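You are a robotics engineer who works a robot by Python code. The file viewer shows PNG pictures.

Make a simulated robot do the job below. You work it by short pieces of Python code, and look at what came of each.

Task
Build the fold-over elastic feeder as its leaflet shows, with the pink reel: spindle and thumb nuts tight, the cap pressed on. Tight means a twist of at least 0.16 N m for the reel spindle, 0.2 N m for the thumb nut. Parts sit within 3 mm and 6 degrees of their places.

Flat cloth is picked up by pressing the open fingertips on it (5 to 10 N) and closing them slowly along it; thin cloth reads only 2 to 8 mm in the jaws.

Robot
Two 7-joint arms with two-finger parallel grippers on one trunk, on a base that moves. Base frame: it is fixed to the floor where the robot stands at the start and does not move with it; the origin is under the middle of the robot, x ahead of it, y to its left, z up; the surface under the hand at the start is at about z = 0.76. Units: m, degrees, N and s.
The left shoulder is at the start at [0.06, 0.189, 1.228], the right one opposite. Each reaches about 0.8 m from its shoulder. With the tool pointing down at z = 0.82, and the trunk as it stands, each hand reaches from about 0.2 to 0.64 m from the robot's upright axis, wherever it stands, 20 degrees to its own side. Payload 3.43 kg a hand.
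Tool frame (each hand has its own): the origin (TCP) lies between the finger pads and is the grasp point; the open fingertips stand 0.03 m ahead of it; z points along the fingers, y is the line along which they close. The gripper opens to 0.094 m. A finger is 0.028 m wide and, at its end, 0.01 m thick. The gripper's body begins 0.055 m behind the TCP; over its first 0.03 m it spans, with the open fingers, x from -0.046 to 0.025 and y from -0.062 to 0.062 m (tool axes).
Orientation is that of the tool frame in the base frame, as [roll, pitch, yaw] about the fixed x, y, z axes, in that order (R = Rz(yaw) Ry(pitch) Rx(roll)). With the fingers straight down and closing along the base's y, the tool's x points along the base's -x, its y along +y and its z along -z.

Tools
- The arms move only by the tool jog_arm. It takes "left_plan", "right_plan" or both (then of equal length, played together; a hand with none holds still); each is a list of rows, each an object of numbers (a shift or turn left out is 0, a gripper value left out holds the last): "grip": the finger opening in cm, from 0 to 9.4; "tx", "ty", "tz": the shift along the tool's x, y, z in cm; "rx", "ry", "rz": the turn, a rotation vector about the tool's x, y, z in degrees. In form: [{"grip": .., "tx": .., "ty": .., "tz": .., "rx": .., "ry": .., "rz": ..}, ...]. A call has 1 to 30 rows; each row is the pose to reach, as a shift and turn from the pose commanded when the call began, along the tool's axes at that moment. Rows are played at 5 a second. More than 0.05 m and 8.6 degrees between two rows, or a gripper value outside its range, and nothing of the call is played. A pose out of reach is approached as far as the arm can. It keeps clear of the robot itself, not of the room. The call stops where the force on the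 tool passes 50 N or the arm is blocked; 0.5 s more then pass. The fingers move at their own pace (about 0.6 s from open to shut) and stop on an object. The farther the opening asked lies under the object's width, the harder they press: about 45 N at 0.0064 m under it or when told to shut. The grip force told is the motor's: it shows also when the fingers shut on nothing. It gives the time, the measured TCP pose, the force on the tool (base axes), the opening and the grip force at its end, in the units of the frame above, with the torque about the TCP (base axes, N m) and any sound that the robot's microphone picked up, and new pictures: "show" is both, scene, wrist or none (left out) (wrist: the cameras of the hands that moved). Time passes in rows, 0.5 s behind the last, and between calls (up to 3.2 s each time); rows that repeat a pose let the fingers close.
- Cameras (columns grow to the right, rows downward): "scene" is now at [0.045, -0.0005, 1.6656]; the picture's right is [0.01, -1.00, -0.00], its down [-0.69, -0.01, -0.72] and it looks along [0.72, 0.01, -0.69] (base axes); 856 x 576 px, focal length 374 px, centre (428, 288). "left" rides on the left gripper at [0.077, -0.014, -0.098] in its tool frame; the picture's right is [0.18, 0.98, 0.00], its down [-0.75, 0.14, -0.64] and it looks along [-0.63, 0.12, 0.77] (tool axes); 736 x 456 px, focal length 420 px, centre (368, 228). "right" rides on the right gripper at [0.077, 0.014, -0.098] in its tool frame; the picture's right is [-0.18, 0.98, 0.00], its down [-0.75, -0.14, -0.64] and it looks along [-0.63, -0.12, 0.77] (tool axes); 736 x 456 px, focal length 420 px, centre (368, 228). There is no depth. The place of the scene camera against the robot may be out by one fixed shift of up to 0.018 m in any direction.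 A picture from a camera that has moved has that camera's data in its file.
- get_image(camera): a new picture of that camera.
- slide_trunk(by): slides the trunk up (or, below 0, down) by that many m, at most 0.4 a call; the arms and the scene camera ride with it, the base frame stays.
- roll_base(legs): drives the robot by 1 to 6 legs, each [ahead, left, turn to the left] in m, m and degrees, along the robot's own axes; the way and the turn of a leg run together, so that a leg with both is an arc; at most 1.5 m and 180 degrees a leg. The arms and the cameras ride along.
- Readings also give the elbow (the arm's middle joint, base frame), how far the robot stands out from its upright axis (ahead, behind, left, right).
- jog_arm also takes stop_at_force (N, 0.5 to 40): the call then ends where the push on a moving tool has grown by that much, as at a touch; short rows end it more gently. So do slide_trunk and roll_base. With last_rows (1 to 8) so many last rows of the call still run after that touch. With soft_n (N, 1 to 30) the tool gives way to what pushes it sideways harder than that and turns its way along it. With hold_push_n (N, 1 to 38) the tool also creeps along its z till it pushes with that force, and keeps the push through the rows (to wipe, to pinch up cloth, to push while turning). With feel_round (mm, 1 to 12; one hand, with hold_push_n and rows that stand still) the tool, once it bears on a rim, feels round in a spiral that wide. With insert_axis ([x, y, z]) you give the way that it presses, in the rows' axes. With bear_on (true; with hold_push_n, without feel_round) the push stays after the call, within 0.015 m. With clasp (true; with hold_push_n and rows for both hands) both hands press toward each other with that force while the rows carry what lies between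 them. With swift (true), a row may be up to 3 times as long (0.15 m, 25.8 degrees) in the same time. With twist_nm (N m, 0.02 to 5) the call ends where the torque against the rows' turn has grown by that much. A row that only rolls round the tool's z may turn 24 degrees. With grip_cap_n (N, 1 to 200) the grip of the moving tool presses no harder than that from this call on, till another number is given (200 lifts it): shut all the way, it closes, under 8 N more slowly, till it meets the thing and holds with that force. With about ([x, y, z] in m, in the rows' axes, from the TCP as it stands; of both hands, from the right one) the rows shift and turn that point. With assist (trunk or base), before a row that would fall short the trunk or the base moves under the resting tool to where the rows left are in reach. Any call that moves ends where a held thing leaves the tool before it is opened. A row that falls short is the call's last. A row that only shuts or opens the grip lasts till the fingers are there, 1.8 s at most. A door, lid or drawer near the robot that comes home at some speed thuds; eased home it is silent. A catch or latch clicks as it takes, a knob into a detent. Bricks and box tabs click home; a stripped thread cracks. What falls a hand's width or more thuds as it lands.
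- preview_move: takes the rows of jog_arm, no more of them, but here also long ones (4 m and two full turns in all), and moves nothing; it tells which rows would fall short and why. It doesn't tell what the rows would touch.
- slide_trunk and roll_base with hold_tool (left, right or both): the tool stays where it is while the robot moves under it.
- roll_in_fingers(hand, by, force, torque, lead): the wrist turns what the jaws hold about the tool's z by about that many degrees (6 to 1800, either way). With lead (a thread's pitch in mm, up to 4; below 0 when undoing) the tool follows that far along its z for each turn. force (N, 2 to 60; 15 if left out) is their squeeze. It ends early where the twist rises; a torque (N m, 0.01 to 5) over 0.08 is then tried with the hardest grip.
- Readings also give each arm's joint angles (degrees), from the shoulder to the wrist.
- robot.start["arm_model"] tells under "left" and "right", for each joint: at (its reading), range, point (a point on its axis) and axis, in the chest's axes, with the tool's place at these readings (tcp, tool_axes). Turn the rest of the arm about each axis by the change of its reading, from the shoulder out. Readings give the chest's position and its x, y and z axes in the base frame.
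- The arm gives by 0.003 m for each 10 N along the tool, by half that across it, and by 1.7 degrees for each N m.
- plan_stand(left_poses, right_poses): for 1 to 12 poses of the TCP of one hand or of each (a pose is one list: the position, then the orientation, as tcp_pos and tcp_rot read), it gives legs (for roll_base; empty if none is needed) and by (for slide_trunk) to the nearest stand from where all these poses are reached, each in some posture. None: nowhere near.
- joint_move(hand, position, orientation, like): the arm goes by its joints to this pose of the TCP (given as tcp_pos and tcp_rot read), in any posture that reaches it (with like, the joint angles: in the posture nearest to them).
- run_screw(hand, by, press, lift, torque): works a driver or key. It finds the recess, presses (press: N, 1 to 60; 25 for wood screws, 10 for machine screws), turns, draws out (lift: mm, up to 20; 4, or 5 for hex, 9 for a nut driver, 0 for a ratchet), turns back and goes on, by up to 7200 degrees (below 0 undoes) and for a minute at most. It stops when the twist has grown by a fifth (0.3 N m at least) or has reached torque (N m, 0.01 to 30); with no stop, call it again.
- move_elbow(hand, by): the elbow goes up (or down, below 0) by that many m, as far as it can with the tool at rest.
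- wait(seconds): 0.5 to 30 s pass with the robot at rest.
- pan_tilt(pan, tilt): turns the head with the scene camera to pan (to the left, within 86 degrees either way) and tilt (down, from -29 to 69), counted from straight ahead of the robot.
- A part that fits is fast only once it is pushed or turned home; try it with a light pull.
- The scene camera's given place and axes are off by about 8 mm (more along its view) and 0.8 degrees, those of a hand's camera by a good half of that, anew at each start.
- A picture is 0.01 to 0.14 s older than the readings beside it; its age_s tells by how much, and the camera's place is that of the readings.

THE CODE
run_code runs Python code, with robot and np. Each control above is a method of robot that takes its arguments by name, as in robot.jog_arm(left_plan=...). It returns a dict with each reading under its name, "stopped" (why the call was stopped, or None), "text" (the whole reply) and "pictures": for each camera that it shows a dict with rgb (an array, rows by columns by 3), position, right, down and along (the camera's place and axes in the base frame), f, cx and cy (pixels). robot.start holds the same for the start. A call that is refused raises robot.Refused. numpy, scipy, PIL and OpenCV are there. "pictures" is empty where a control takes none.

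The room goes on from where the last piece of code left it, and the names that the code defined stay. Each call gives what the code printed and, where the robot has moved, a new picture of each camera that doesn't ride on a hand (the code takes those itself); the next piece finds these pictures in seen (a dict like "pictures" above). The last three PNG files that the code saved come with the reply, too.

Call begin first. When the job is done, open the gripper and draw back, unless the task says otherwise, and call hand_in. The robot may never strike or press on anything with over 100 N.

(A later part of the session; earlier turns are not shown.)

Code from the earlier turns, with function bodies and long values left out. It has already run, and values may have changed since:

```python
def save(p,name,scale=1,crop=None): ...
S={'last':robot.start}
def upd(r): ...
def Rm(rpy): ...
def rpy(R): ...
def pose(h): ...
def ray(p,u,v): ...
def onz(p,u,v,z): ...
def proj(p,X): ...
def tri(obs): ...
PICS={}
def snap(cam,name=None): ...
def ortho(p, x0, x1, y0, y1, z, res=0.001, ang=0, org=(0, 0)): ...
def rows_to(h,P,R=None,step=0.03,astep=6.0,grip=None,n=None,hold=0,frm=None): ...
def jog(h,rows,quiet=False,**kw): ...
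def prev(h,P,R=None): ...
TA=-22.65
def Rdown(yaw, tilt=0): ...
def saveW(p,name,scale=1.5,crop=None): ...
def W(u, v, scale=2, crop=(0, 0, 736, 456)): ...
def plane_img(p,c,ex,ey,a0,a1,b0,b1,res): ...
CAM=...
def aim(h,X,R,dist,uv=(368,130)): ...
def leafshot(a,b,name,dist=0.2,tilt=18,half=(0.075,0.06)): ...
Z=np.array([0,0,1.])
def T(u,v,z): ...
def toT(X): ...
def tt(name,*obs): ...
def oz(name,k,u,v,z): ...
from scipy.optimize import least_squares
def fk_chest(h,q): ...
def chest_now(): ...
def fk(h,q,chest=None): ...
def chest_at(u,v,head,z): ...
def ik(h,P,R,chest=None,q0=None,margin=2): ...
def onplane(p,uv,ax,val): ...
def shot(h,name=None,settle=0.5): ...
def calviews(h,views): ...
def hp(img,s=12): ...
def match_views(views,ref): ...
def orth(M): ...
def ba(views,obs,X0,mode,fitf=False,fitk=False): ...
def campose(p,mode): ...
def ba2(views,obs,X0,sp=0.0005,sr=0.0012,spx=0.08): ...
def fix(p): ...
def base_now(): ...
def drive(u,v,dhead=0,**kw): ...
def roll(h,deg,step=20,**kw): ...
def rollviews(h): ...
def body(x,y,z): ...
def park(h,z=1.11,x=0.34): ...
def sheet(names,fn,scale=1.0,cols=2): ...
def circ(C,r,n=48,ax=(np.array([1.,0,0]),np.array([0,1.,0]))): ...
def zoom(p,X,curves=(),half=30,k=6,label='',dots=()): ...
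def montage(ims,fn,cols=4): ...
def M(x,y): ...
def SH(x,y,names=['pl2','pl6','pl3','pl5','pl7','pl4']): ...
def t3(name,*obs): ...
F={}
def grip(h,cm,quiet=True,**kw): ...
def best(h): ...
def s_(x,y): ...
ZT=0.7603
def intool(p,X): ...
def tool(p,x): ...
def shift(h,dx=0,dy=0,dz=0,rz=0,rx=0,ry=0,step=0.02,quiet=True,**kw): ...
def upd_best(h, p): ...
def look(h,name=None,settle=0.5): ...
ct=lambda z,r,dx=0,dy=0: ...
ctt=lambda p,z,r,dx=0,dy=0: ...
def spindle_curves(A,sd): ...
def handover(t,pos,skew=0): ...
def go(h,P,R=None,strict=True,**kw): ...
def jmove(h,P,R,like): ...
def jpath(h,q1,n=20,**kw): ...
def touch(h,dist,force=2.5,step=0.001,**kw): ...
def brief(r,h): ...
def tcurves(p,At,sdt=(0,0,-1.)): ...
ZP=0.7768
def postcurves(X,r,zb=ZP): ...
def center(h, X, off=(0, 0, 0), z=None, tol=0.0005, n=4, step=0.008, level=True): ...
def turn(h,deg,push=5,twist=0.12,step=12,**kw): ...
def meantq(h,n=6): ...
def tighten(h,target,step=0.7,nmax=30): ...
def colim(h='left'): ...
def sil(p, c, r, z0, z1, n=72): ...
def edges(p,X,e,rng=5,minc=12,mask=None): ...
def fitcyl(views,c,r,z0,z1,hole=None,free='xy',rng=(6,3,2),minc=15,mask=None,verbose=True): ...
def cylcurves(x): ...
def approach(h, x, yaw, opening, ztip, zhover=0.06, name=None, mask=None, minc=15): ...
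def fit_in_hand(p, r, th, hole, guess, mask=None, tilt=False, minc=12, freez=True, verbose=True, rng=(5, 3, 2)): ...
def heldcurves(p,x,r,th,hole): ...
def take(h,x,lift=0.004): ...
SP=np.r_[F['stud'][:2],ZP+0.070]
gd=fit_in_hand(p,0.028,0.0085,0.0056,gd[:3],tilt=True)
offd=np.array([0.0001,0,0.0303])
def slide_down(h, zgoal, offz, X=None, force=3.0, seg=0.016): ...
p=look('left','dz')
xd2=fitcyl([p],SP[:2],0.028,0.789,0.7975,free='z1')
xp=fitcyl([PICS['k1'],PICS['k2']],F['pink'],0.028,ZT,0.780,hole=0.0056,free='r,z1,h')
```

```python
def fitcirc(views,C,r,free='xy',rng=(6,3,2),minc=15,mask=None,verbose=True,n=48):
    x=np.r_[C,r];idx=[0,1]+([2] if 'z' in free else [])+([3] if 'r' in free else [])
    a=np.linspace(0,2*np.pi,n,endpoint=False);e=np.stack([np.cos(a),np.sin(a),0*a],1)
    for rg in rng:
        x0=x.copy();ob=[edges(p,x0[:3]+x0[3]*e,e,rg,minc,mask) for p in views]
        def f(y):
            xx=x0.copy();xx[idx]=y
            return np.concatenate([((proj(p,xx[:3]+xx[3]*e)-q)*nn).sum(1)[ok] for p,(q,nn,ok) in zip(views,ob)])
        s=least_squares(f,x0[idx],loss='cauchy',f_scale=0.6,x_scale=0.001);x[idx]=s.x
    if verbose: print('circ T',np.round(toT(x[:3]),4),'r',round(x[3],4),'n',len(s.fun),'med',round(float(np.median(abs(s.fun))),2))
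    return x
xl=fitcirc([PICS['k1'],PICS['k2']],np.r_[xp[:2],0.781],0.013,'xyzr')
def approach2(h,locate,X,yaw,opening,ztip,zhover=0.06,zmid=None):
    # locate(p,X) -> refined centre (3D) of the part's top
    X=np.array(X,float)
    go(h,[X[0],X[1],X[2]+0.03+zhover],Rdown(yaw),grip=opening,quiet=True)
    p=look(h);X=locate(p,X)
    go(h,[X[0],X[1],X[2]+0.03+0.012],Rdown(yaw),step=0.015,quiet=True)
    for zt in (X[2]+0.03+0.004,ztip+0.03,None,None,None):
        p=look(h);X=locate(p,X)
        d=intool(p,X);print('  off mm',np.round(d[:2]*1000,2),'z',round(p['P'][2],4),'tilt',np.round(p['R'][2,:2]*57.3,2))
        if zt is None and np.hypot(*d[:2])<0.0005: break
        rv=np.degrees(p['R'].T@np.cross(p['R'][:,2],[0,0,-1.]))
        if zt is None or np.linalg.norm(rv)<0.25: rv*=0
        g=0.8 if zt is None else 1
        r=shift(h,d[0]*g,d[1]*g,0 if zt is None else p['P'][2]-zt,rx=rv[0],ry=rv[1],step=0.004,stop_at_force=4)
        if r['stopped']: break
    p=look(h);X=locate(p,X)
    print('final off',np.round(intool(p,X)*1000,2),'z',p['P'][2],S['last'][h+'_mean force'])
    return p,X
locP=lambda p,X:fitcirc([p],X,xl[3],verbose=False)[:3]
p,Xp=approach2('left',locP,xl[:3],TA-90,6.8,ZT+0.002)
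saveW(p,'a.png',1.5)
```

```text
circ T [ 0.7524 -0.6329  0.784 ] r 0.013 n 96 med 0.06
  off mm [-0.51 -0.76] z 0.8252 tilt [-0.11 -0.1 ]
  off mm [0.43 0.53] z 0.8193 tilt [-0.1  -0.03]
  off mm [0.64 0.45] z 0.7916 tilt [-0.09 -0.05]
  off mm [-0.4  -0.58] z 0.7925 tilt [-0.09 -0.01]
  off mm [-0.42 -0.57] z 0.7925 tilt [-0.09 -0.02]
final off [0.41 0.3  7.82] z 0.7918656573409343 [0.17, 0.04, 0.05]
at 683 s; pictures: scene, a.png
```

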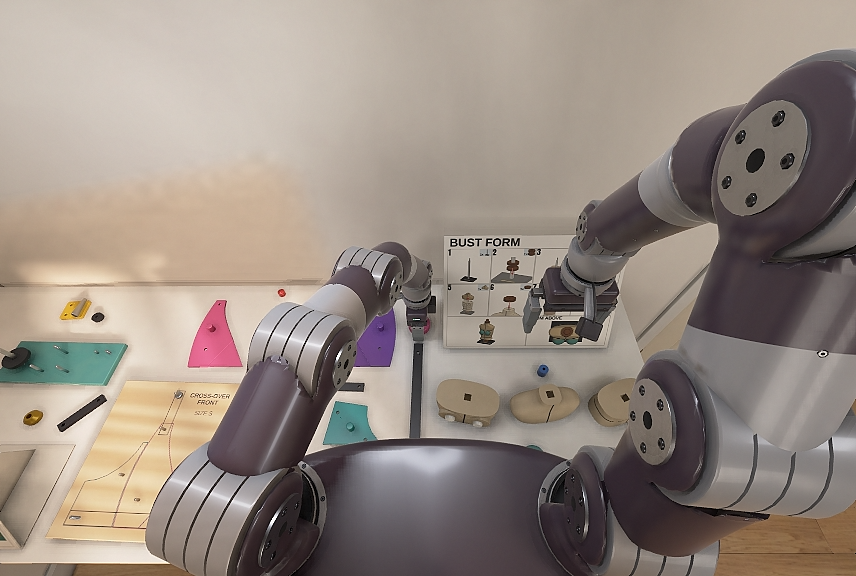

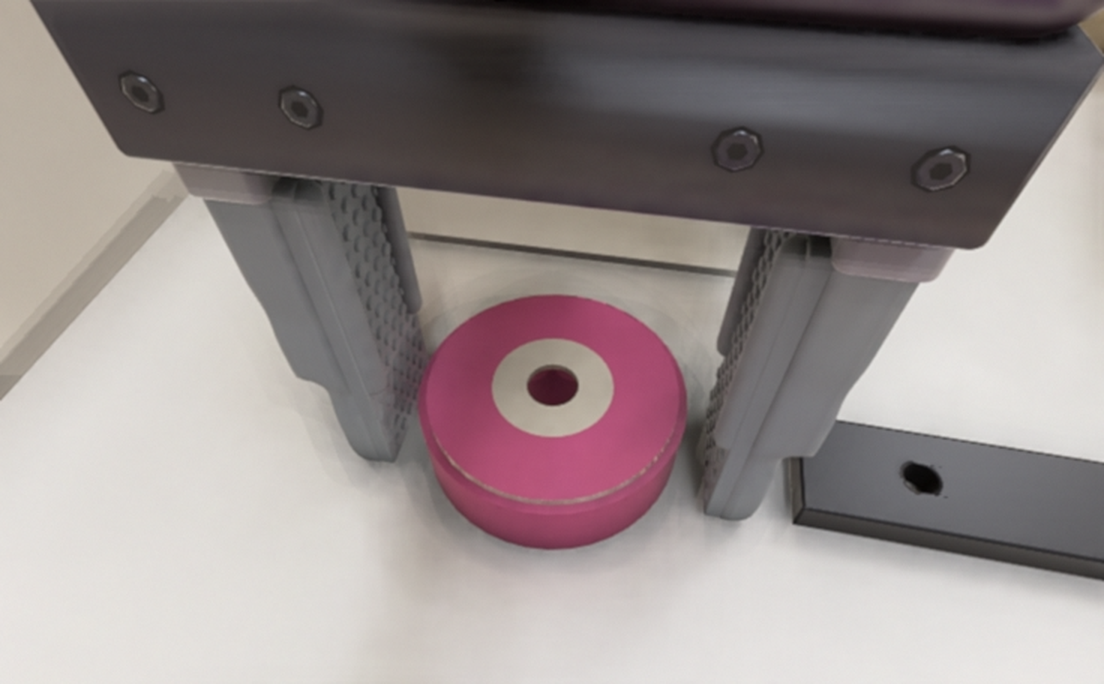

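```python
xl=fitcirc([PICS['k1'],PICS['k2'],p],Xp,0.013,'xyzr')
grip('left',6.0);grip('left',0,quiet=False)
p=look('left');x1=fitcirc([p],xl[:3],xl[3],'xyz');gp=intool(p,x1[:3]);print(gp,p['P'][2])
zgrip=p['P'][2]
shift('left',dz=-0.004,step=0.001,quiet=False)
p=look('left',None,1.0);x1=fitcirc([p],tool(p,gp),xl[3],'xyz');gp=intool(p,x1[:3]);print(gp,S['last']['left_mean force'])
```

```text
circ T [ 0.7535 -0.6342  0.7804] r 0.0131 n 142 med 0.31
l t 684.9 T [0.752, -0.6314, 0.7918] rot [-179.7, 0.0, 67.3] F [0.4, 0.2, 0.0] Tq [-0.02, 0.0, 0.01] w 0.0558 gf 45.5 j7 -71.8  
circ T [ 0.7514 -0.6345  0.7803] r 0.0131 n 48 med 0.06
[-0.0028  0.      0.0114] 0.7916604947739146
l t 686.7 T [0.7516, -0.6321, 0.796] rot [-179.7, 0.0, 67.3] F [-0.1, -0.2, 0.0] Tq [0.01, 0.04, 0.01] w 0.0558 gf 44.6 j7 -71.7  
circ T [ 0.752  -0.6348  0.7845] r 0.0131 n 48 med 0.06
[-0.0028  0.      0.0114] [0.08, -0.29, -0.4]
at 688 s; pictures: scene
```

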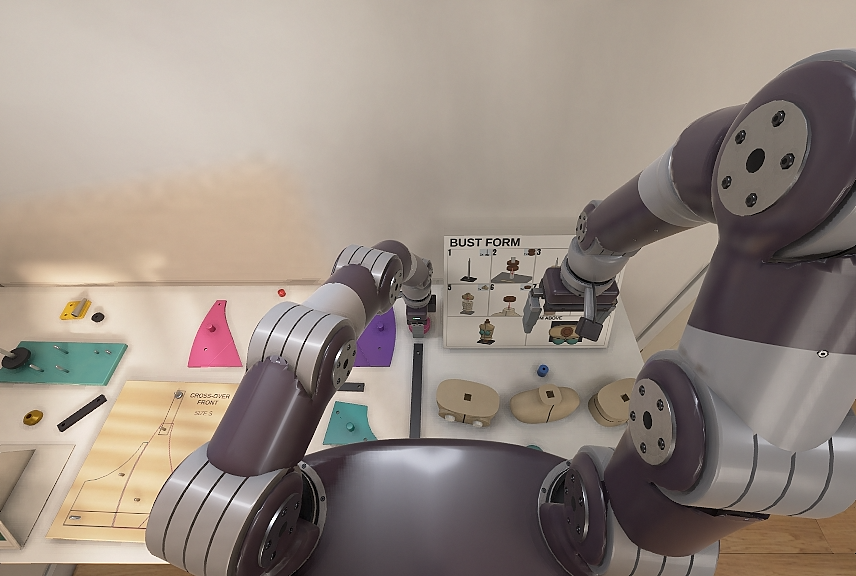

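```python
ax=(p['R'][:,0],p['R'][:,1]);c=lambda dz,r:circ(tool(p,gp+[0,0,dz]),r,72,ax)
montage([zoom(p,tool(p,gp+[0,0,0.008]),[c(0,0.0275),c(0.0015,0.029),c(0.0185,0.029),c(0,0.0056)],half=110,k=4)],'a.png')
shift('left',dz=-0.03,step=0.005)
go('left',T(0.72,-0.58,0.90),Rdown(TA-90),step=0.015,quiet=True)
go('left',T(0.63,-0.47,1.0),Rdown(TA),step=0.015,quiet=True)
go('left',body(0.40,0.20,1.08),Rdown(TA),step=0.015,quiet=True)
drive(0.195,0.10)
go('left',T(0.645,0.36,1.03),Rdown(TA),step=0.015,quiet=True)
go('left',np.r_[SP[:2],0.93],Rdown(TA),step=0.015,quiet=True)
p=look('left','ki0');x1=fitcirc([p],tool(p,gp),xl[3],'xyz');print(intool(p,x1[:3]))
saveW(p,'b.png',1.5)
```

```text
base T [0.1938 0.0946 0.    ] head-TA -0.45000000000000284 stop None chest z 1.2363 []
circ T [0.6511 0.3686 0.9199] r 0.0131 n 48 med 0.04
[-0.0028  0.      0.0114]
at 706 s; pictures: scene, a.png, b.png
```

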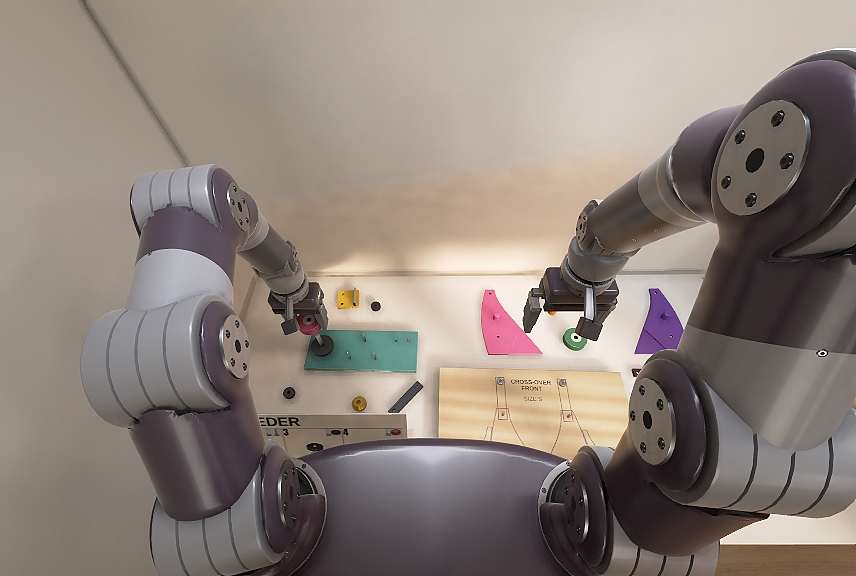

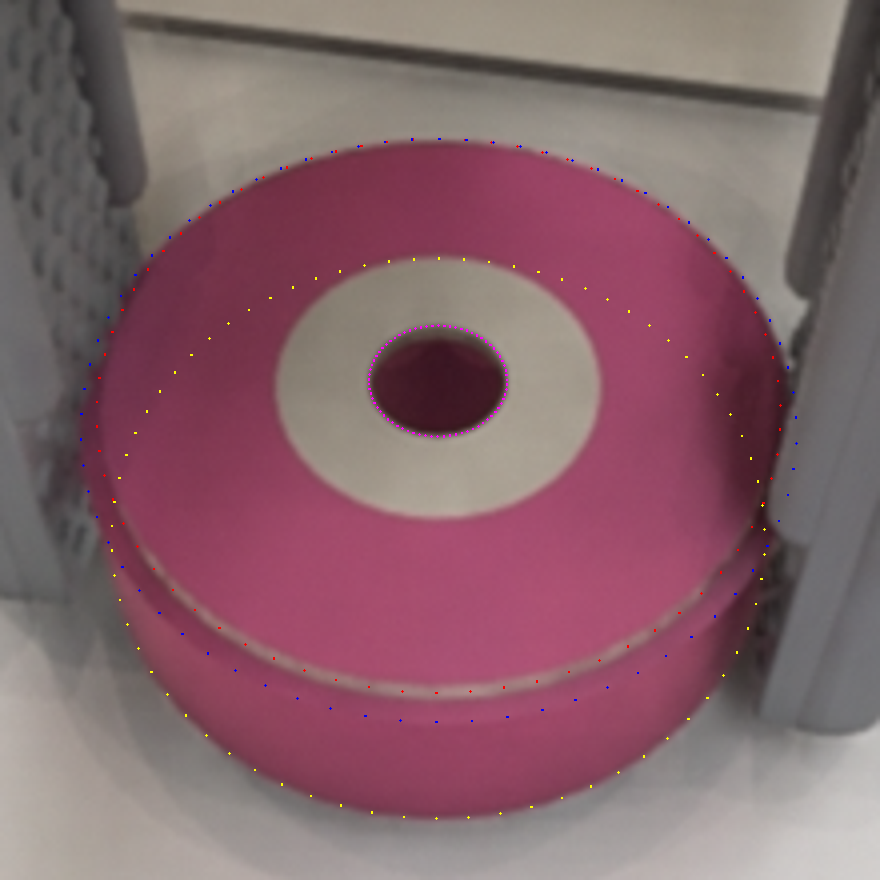

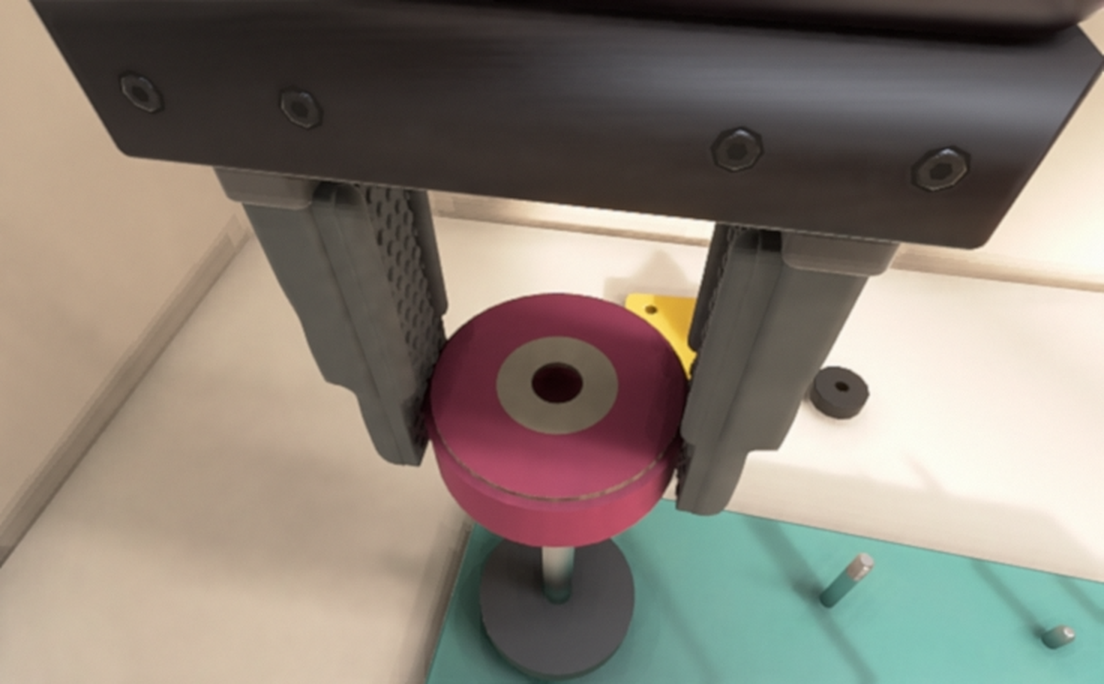

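```python
fitcyl([p],SP[:2],0.028,0.789,0.7977)
SP[:2]=(SP[:2]+xd2[:2])/2
offp=np.array([-0.0028,0,0.0314])
p=center('left',SP,offp,z=SP[2]+offp[2]+0.004,tol=0.0007,n=3)
r=touch('left',0.016,3,0.001)
p=look('left');print('bottom',p['P'][2]-offp[2],S['last']['left_mean force'],intool(p,SP))
assert not r['stopped']
p=slide_down('left',0.7977,offp[2])
saveW(p,'a.png',1.5)
```

```text
fit T [0.6491 0.3682 0.7977] r 0.028 z0 0.789 hole 0.0 n 35 med 0.14
centre err mm [0.52 0.35] z 0.8815 tilt 0.03 iters 2
l t 712.9 T [0.6471, 0.3675, 0.8657] rot [-180.0, 0.0, 157.3] F [1.0, 0.0, -0.4] Tq [-0.05, -0.01, -0.01] w 0.0558 gf 44.8 j7 -12.6  
bottom 0.8340986054298927 [0.05, 0.17, -0.54] [-0.0026 -0.0003  0.0187]
  bottom 0.8342 F [ 0.07  0.14 -0.33]
l t 716.0 T [0.6469, 0.3678, 0.8545] rot [-180.0, 0.0, 157.3] F [0.6, 0.5, -0.1] Tq [-0.04, -0.05, -0.02] w 0.0558 gf 44.6 j7 -12.5 | STOP: stopped in row 8 (left hand): the force on the tool changed by as much as was asked; the commanded pose now li 
end bottom 0.8226 goal 0.7977 [0.01, 0.11, 0.05]
at 716 s; pictures: scene, a.png
```

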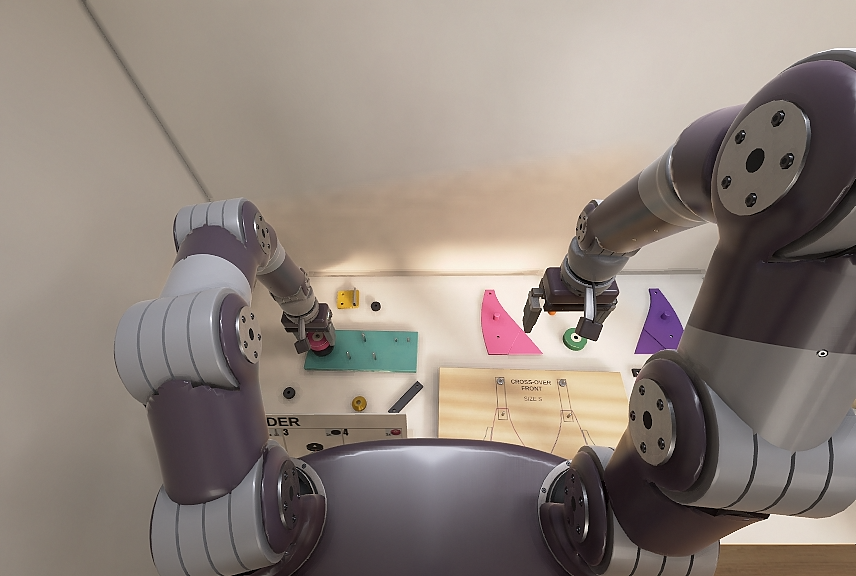

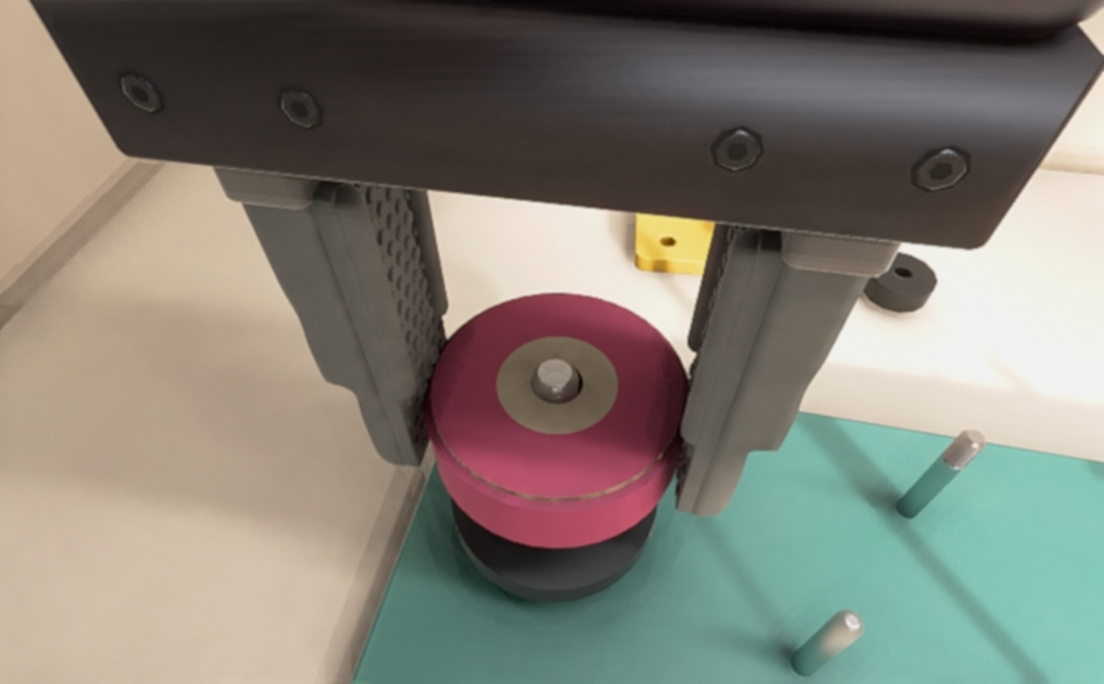

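```python
shift('left',0,0.0004,0)
p=slide_down('left',0.7977,offp[2],force=4.5)
saveW(p,'a.png',1.5)
```

```text
bottom 0.8219 F [-0.32  0.29 -0.71]
l t 719.6 T [0.6463, 0.3669, 0.8372] rot [-179.9, 0.0, 157.3] F [0.4, -0.6, -0.2] Tq [0.0, 0.01, -0.06] w 0.0558 gf 45.0 j7 -12.7  
  bottom 0.806 F [ 0.05 -0.46 -0.21]
l t 724.4 T [0.6464, 0.3684, 0.8291] rot [-179.9, 0.1, 157.3] F [1.5, -1.5, 0.0] Tq [-0.01, 0.01, 0.01] w 0.0558 gf 44.6 j7 -12.8 | STOP: stopped in row 17 (left hand): the force on the tool changed by as much as was asked; the commanded pose now l 
end bottom 0.7977 goal 0.7977 [0.53, -0.56, -0.09]
at 725 s; pictures: scene, a.png
```

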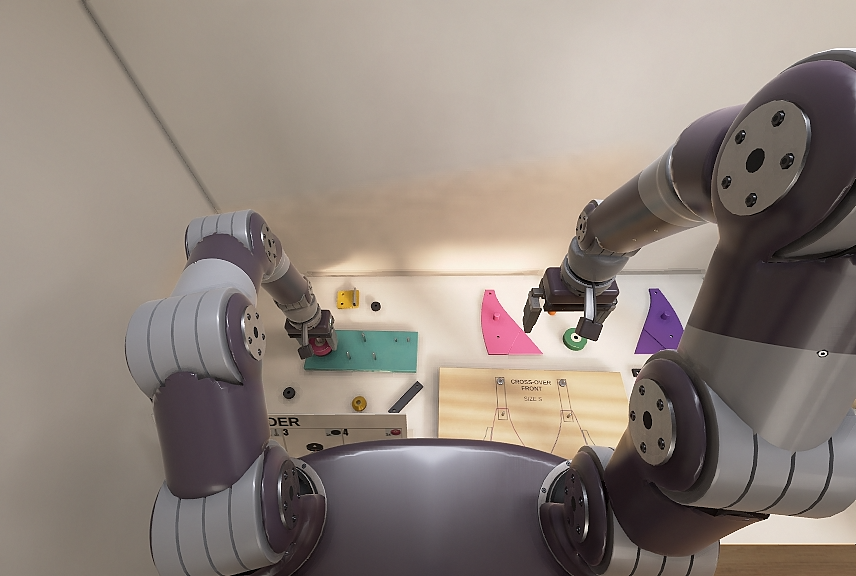

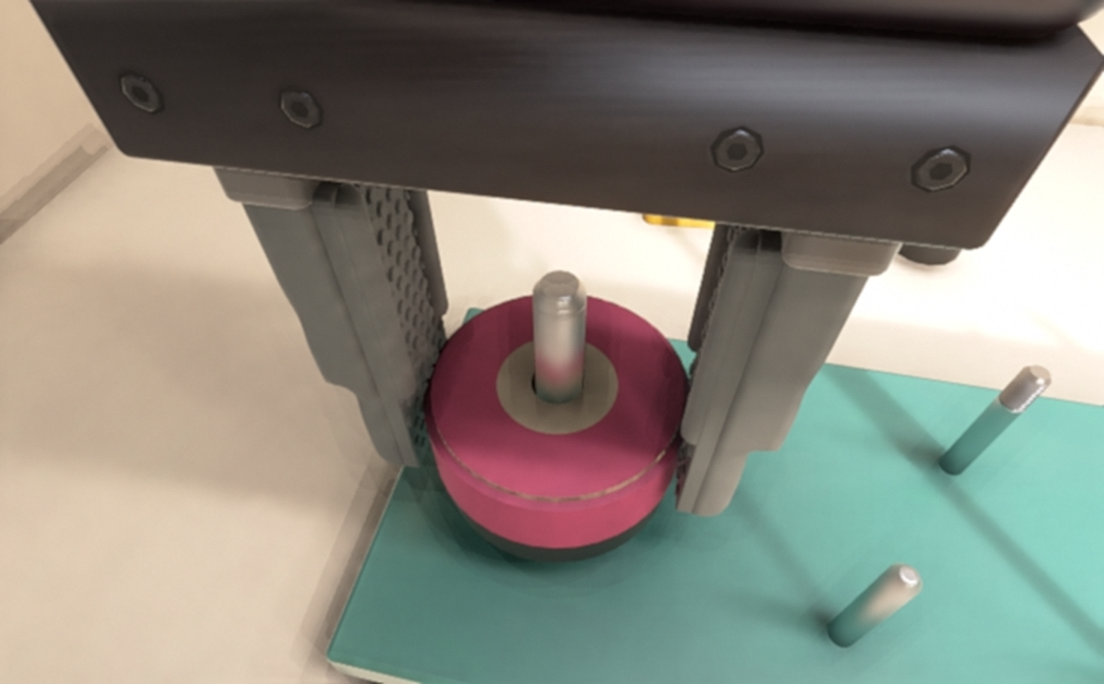

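```python
grip('left',7.2)
shift('left',dz=-0.065,step=0.015)
p=look('left','kz');x1=fitcirc([p],np.r_[SP[:2],0.8177],xl[3],'xyz')
print('leaflet top', toT(onz(PICS['behind1'],*W(1371,559),1.035)))
for k in ('behind1','lf1'):
    pass
X=t3('leaf top right',(PICS['behind1'],*W(1371,559)),(PICS['s1'],501/1.7,564/1.7),(PICS['s3'],833/1.7,451/1.7),(PICS['s2'],238/1.7,779/1.7))
X=t3('leaf top left',(PICS['behind1'],*W(10,372)),(PICS['s1'],82/1.7,638/1.7),(PICS['s3'],552/1.7,312/1.7))
print('gusset tip',toT(onz(PICS['r5'],*W(455,724),0.762)),toT(onz(PICS['r5'],*W(457,455),0.762)))
def leafclear(h,q,chest=None):
    P,R,pts=fk(h,q,chest);E=np.array([T(0.42,v,1.037) for v in np.arange(0.135,0.565,0.005)])
    seg=[(pts[1],pts[2]),(pts[2],pts[3]),(pts[3],pts[5]),(pts[5],P-0.085*R[:,2])];o=[]
    for a,b in seg:
        L=a+np.linspace(0,1,30)[:,None]*(b-a);o.append(np.linalg.norm(L[:,None]-E[None],axis=2).min())
    return np.round(o,3)
for (u,v) in ((0.195,0.10),(0.22,-0.14),(0.20,-0.20),(0.12,-0.15)):
    ch=chest_at(u,v,TA,1.236)
    for q0 in ([30,40,50,70,0,20,120],[30,60,20,90,0,10,120]):
        q,e,a=ik('left',np.r_[F['cone'][:2],0.792],Rdown(TA+170),ch,q0=q0);print(u,v,np.round(q),round(e,1),leafclear('left',q,ch))
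```

```text
circ T [0.6496 0.3678 0.8169] r 0.0131 n 44 med 0.05
leaflet top [0.4046 0.1411 1.035 ]
leaf top right T [0.4154 0.1317 1.0226] [[0.2, 4.8], [-0.8, -0.4], [0.0, 4.2], [-3.2, -0.6]]
leaf top left T [0.4087 0.5428 1.034 ] [[-1.4, 9.4], [-1.4, 2.1], [0.3, 1.6]]
gusset tip [0.4417 0.2199 0.762 ] [0.4413 0.4747 0.762 ]
0.195 0.1 [ -6.  36.  78.  66.  28.  -0. 148.] 0.0 [0.26  0.237 0.085 0.099]
0.195 0.1 [ -6.  36.  78.  66.  28.  -0. 148.] 0.0 [0.26  0.237 0.085 0.099]
0.22 -0.14 [ 43.  48.  59.  69.  -1.   4. 128.] 0.0 [0.259 0.232 0.083 0.099]
0.22 -0.14 [ 43.  64.  27.  93.   1.  -4. 126.] 0.0 [0.253 0.245 0.089 0.099]
0.2 -0.2 [ 47.  55.  50.  61.  -0.  14. 123.] 0.0 [0.288 0.216 0.077 0.099]
0.2 -0.2 [ 47.  69.  21.  84.  -1.   7. 123.] 0.0 [0.265 0.229 0.083 0.099]
0.12 -0.15 [ 34.  60.  45.  56.  -0.  19. 136.] 0.0 [0.305 0.206 0.069 0.099]
0.12 -0.15 [ 34.  72.  18.  79.  -0.  12. 136.] 0.0 [0.276 0.218 0.076 0.099]
at 728 s; pictures: scene
```

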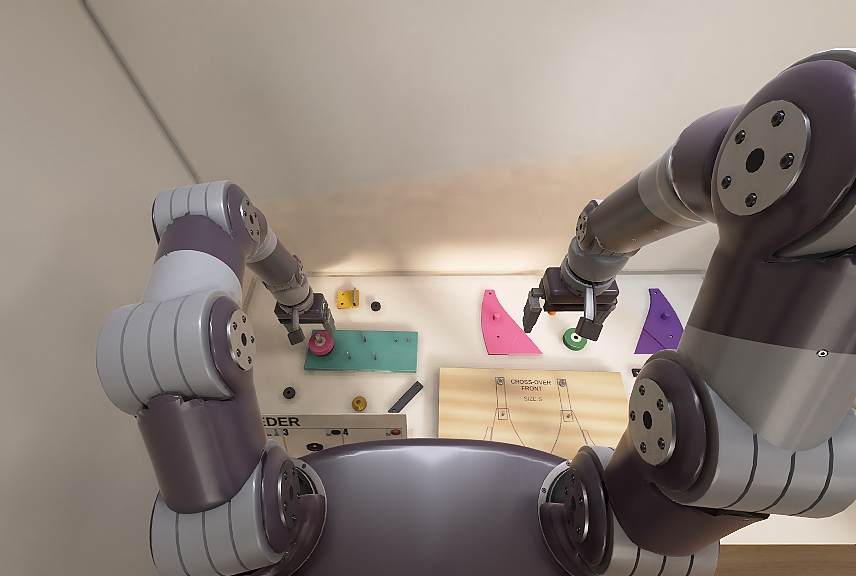

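```python
go('left',T(0.63,0.33,1.0),Rdown(TA),quiet=True)
go('left',body(0.42,0.20,1.06),Rdown(TA),quiet=True)
drive(0.22,-0.23)
go('left',T(0.61,0.10,1.0),Rdown(TA+90),quiet=True)
go('left',T(0.58,0.20,0.93),Rdown(TA+130),quiet=True);look('left','c1')
go('left',T(0.535,0.262,0.87),Rdown(TA+172),quiet=True);p=look('left','c2')
q=S['last']['left_joint angles'];print(q,leafclear('left',q))
saveW(p,'b.png',1.5)
C=F['cone']
montage([zoom(PICS[v],C-Z*0.008,[circ(C,0.0056),circ(np.r_[C[:2],ZT],0.016),circ(np.r_[C[:2],ZT+0.008],0.016),circ(C,0.009)],half=50,k=6,label=v) for v in ('c1','c2')],'a.png')
```

```text
base T [ 0.2274 -0.2306  0.    ] head-TA -0.6500000000000021 stop None chest z 1.2362 []
[51.1, 47.7, 37.3, 77.4, 0.1, 17.4, 121.4] [0.297 0.288 0.119 0.113]
at 742 s; pictures: scene, b.png, a.png
```

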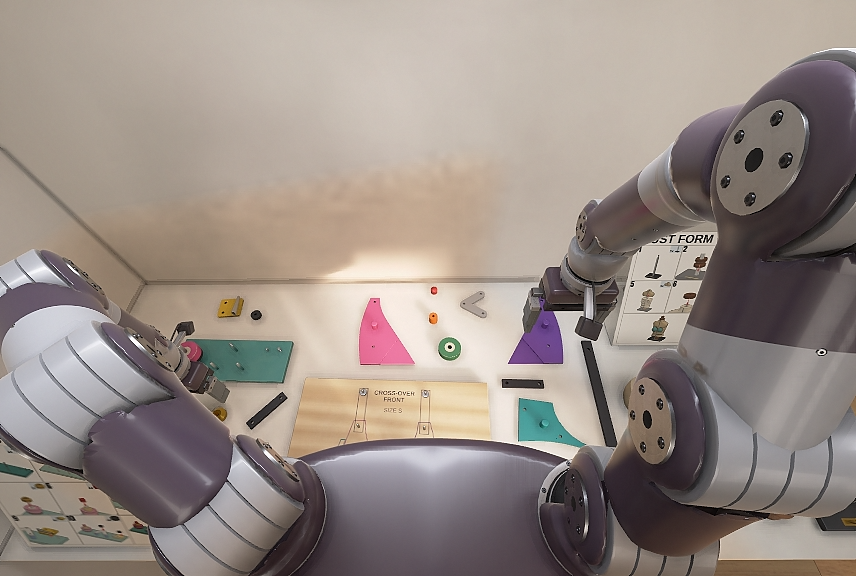

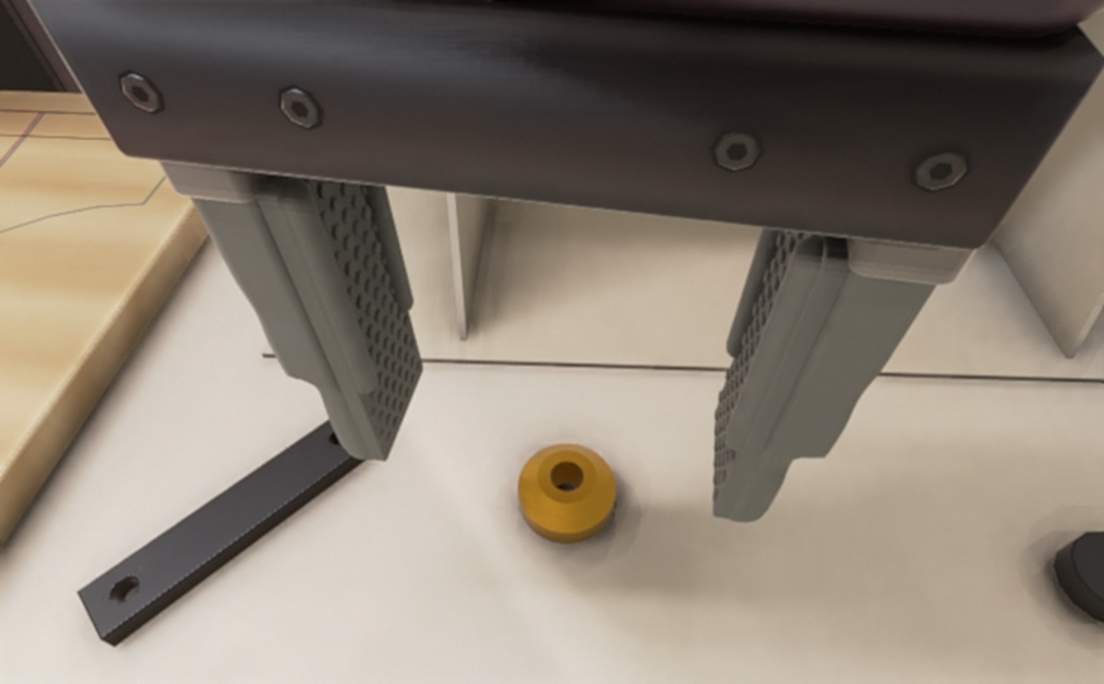

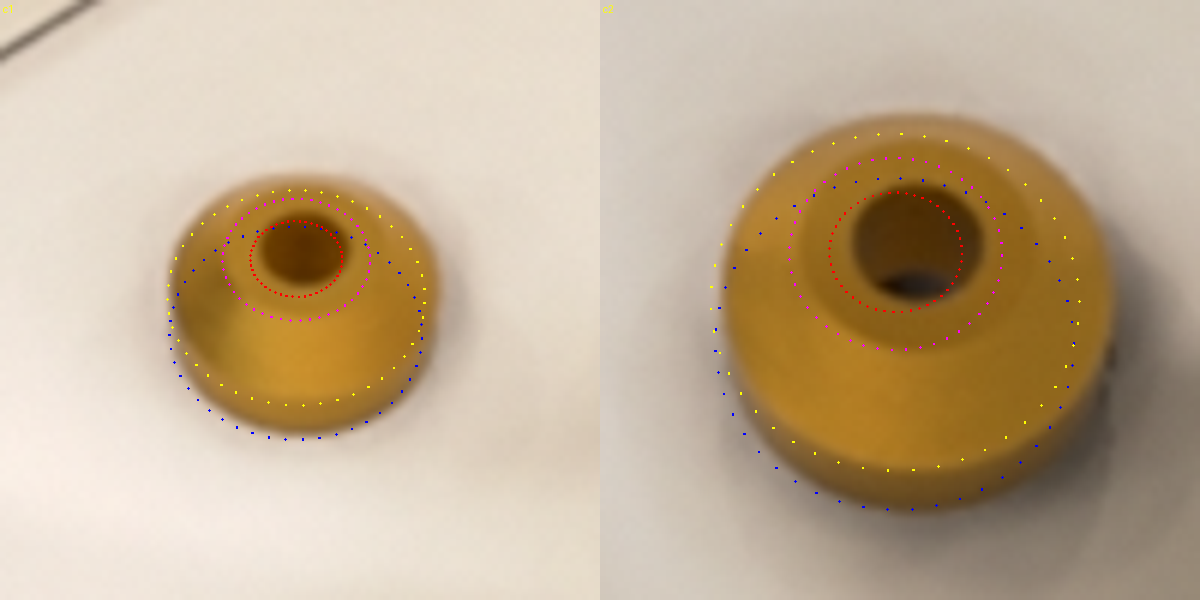

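```python
xc=fitcyl([PICS['c1'],PICS['c2']],C+[0.0,0.0015,0],0.017,ZT,ZT+0.008,free='r,z1',rng=(8,4,2))
xh=fitcirc([PICS['c1'],PICS['c2']],np.r_[xc[:2],0.777],0.0056,'xyzr')
def locC(p,X):
    x=fitcyl([p],X[:2],xc[2],ZT,xc[4],verbose=False);return np.r_[x[:2],X[2]]
p,Xc=approach2('left',locC,np.r_[xc[:2],0.7765],TA+172,4.8,ZT+0.001,zhover=0.04)
q=S['last']['left_joint angles'];print(q,leafclear('left',q))
xx=np.r_[Xc[:2],xc[2],ZT,xc[4],0]
montage([zoom(p,Xc-Z*0.008,cylcurves(xx)+[circ(Xc,0.0056)],half=100,k=4)],'a.png')
```

```text
fit T [0.5098 0.2658 0.769 ] r 0.017 z0 0.7603 hole 0.0 n 139 med 0.25
circ T [0.5096 0.2658 0.7759] r 0.0055 n 96 med 0.23
  off mm [ 0.47 -0.34] z 0.817 tilt [-0.38 -0.02]
  off mm [-0.67  0.31] z 0.8113 tilt [0.08 0.04]
  off mm [ 0.75 -0.49] z 0.7904 tilt [0.07 0.04]
  off mm [0.  0.4] z 0.7902 tilt [0.08 0.05]
final off [-0.01  0.41 13.72] z 0.7902220220025895 [0.27, 0.23, -0.09]
[54.2, 61.1, 38.0, 68.8, 0.5, 12.0, 117.9] [0.282 0.219 0.078 0.098]
at 749 s; pictures: scene, a.png
```

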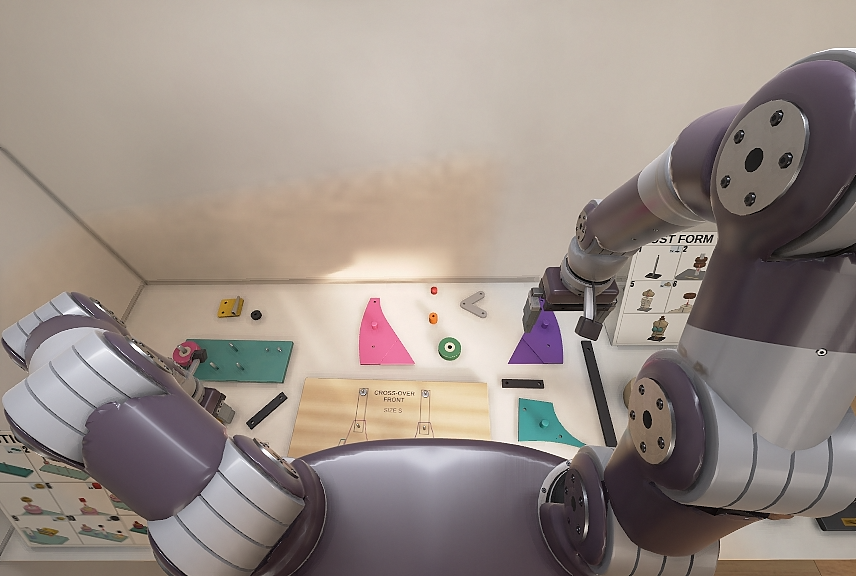

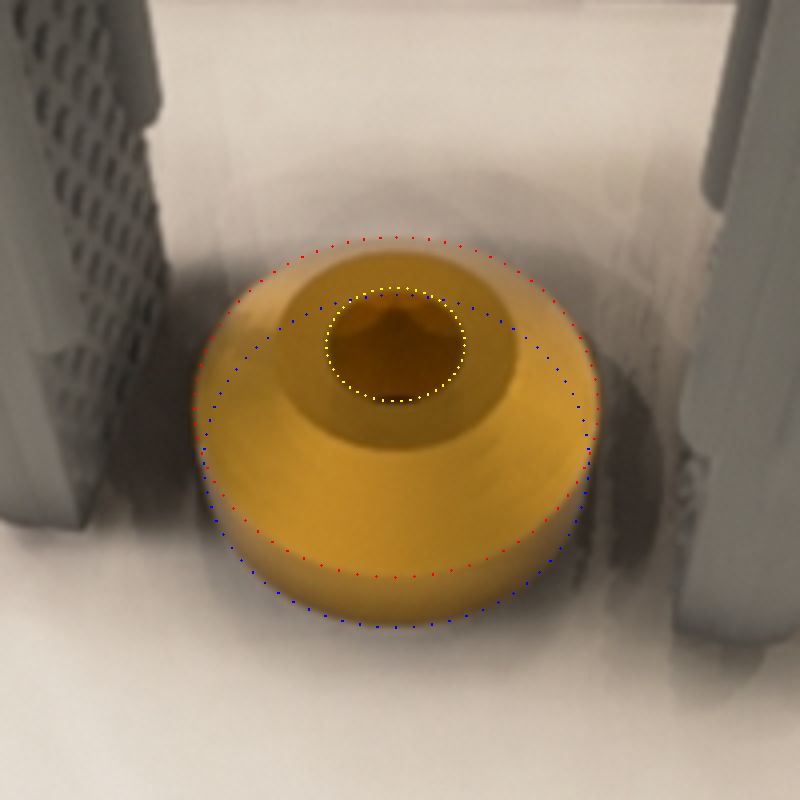

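```python
grip('left',3.7);grip('left',0,quiet=False)
p=look('left');g0=intool(p,fitcirc([p],Xc,0.0056,'xy',verbose=False)[:3]);print(g0,p['P'][2])
cc=lambda p,g:[circ(tool(p,g+[0,0,dz]),r,72,(p['R'][:,0],p['R'][:,1])) for dz,r in ((0,0.0056),(0,0.0098),(0.0075,0.017),(0.016,0.017))]
im1=zoom(p,tool(p,g0+[0,0,0.008]),cc(p,g0),half=70,k=4)
shift('left',dz=-0.004,step=0.001,quiet=False)
p=look('left',None,1.5);g1=intool(p,fitcirc([p],tool(p,g0),0.0056,'xy',verbose=False)[:3]);print(g1,S['last']['left_mean force'])
montage([im1,zoom(p,tool(p,g0+[0,0,0.008]),cc(p,g0),half=70,k=4)],'a.png')
```

```text
l t 750.6 T [0.5095, 0.2661, 0.7902] rot [179.9, 0.0, -30.4] F [0.5, -0.6, -0.4] Tq [-0.01, -0.02, 0.02] w 0.0325 gf 45.0 j7 118.1  
[ 0.0004 -0.      0.014 ] 0.7904711048830384
l t 752.1 T [0.5115, 0.2661, 0.7944] rot [179.9, 0.0, -30.4] F [-0.3, -1.6, -0.9] Tq [0.0, -0.02, 0.01] w 0.0325 gf 44.9 j7 118.2  
[ 0.0004 -0.      0.014 ] [0.04, -0.02, -0.73]
at 754 s; pictures: scene, a.png
```

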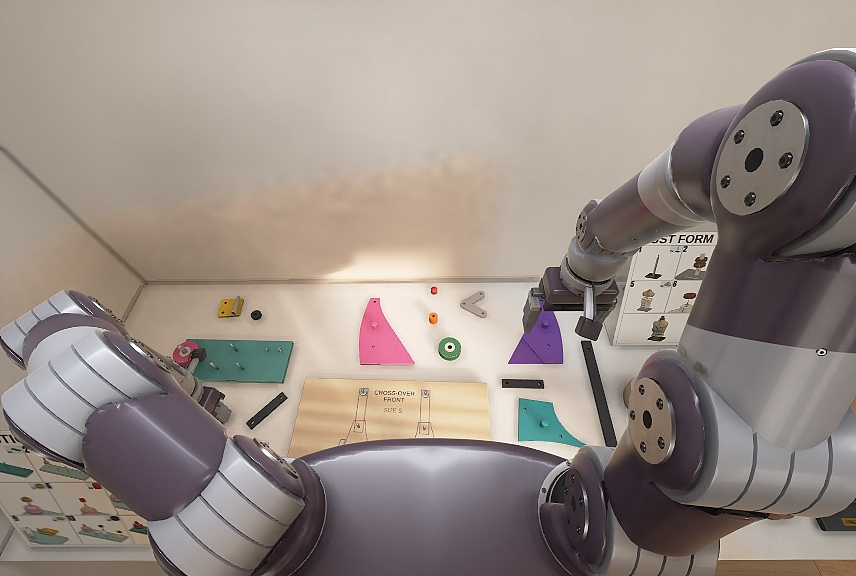

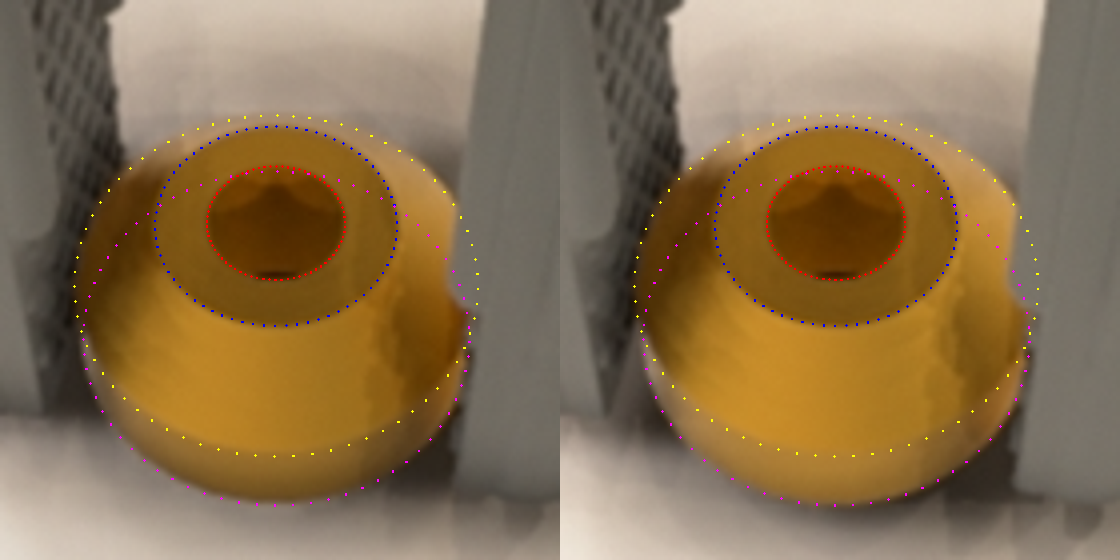

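```python
shift('left',dz=-0.02,step=0.004)
go('left',T(0.535,0.262,0.87),Rdown(TA+172),step=0.01,quiet=True)
go('left',T(0.58,0.20,0.93),Rdown(TA+130),step=0.015,quiet=True)
go('left',T(0.65,0.0,0.96),Rdown(TA),step=0.015,quiet=True)
drive(0.195,0.10)
go('left',np.r_[SP[:2],0.93],Rdown(TA),step=0.015,quiet=True)
p=look('left');g1=intool(p,fitcirc([p],tool(p,g0),0.0056,'xy',verbose=False)[:3]);print(g1,S['last']['left_joint angles'])
x1=fitcirc([p],np.r_[SP[:2],0.8172],xl[3],'xy')
SP[:2]=T(0.6493,0.3676,0)[:2]
offc=np.array([0.0002,0,0.030])
p=center('left',SP,offc,z=SP[2]+offc[2]+0.004,tol=0.0007,n=3)
r=touch('left',0.016,4,0.001)
p=look('left');print('bottom',p['P'][2]-offc[2],S['last']['left_mean force'],intool(p,SP))
if not r['stopped']: p=slide_down('left',0.8175,offc[2],force=4.5,seg=0.02)
saveW(p,'a.png',1.5)
```

```text
base T [0.188  0.1024 0.    ] head-TA -0.6500000000000021 stop None chest z 1.2365 []
[ 0.0004 -0.      0.014 ] [12.3, 39.1, 35.1, 82.1, 0.5, 23.6, -12.3]
circ T [0.6502 0.3678 0.8172] r 0.0131 n 41 med 0.08
centre err mm [ 0.16 -0.22] z 0.8803 tilt 0.17 iters 2
l t 775.4 T [0.6486, 0.3677, 0.8645] rot [-179.8, 0.1, 157.3] F [0.5, -0.4, -2.0] Tq [0.0, 0.01, 0.02] w 0.0325 gf 45.1 j7 -12.4  
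bottom 0.8344017876208872 [0.03, -0.82, -0.66] [-0.0003 -0.0005  0.0176]
  bottom 0.8344 F [ 0.22 -0.57 -0.66]
l t 782.6 T [0.6511, 0.3674, 0.8481] rot [-179.8, 0.1, 157.3] F [-0.6, 0.2, 1.1] Tq [-0.01, 0.01, -0.01] w 0.0325 gf 45.1 j7 -12.3 | STOP: stopped in row 29 (left hand): the force on the tool changed by as much as was asked; the commanded pose now l 
end bottom 0.8181 goal 0.8175 [-0.04, -0.94, 0.16]
at 783 s; pictures: scene, a.png
```

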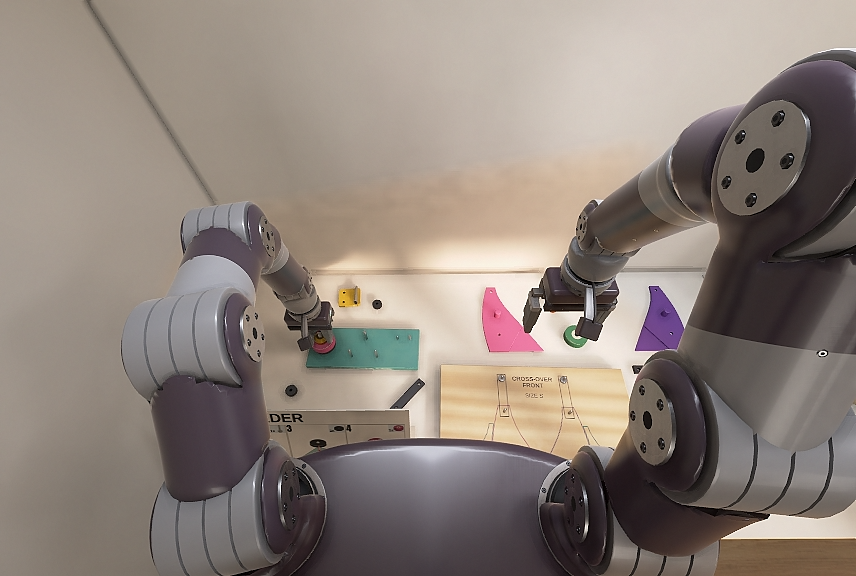

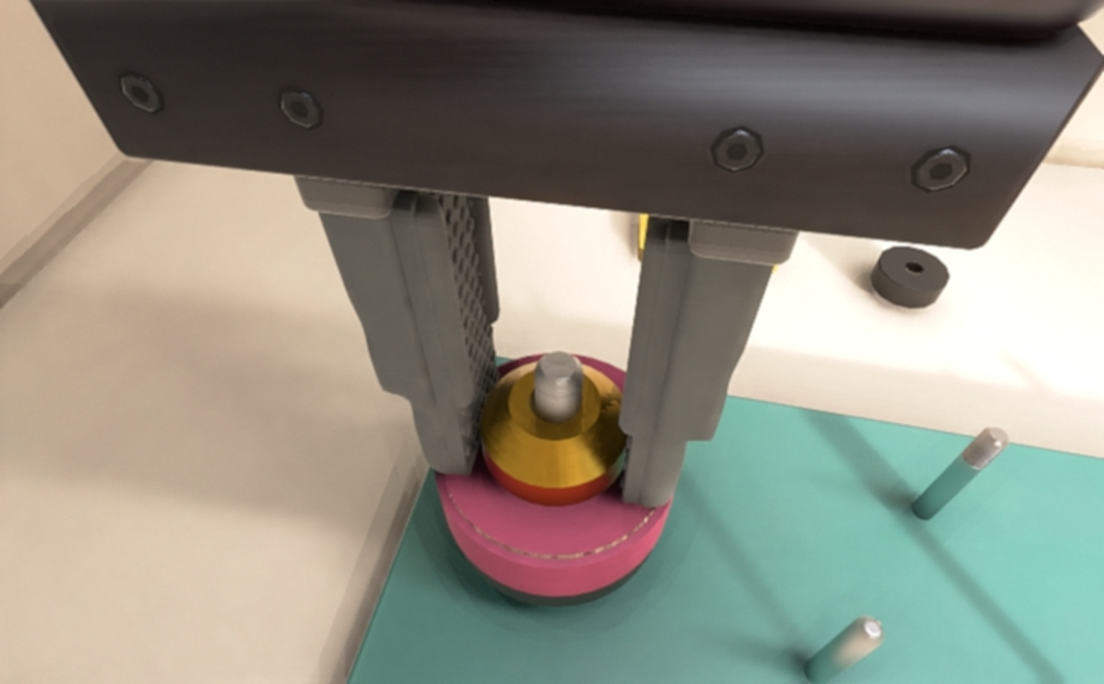

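```python
shift('left',dz=-0.0005)
grip('left',5.2)
shift('left',dz=-0.05,step=0.012)
p=look('left','cz');x1=fitcirc([p],np.r_[SP[:2],0.8335],0.0098,'xyz')
obs=[(PICS['r5'],*W(944,270)),(PICS['r7'],*W(1292,300)),(PICS['s0'],360,172),(PICS['s3'],722/1.7,170/1.7),(PICS['s1'],150/1.7,320/1.7)]
A=np.zeros((2,2));b=np.zeros(2)
for o in obs:
    c,d=ray(*o);d=d[:2]/np.linalg.norm(d[:2]);Mx=np.eye(2)-np.outer(d,d);A+=Mx;b+=Mx@c[:2]
Xw=np.linalg.solve(A,b);print('wall corner',toT(np.r_[Xw,0]))
for o in obs:
    c,d=ray(*o);d=d[:2]/np.linalg.norm(d[:2]);print(np.round(np.cross(np.r_[d,0],np.r_[Xw-c[:2],0])[2],4),end=' ')
print('table back edge',toT(onz(PICS['sp9'],*W(700,365),ZT)),toT(onz(PICS['sp9'],*W(1000,402),ZT)),toT(onz(PICS['k2'],*W(205,525,1.5),ZT)))
```

```text
circ T [0.6494 0.3686 0.8341] r 0.0098 n 47 med 0.11
wall corner [0.8944 0.5946 0.    ]
-0.002 0.0018 -0.0005 0.0013 -0.0005 table back edge [ 0.8899 -0.3203  0.7603] [ 0.8906 -0.441   0.7603] [ 0.8883 -0.6143  0.7603]
at 786 s; pictures: scene
```

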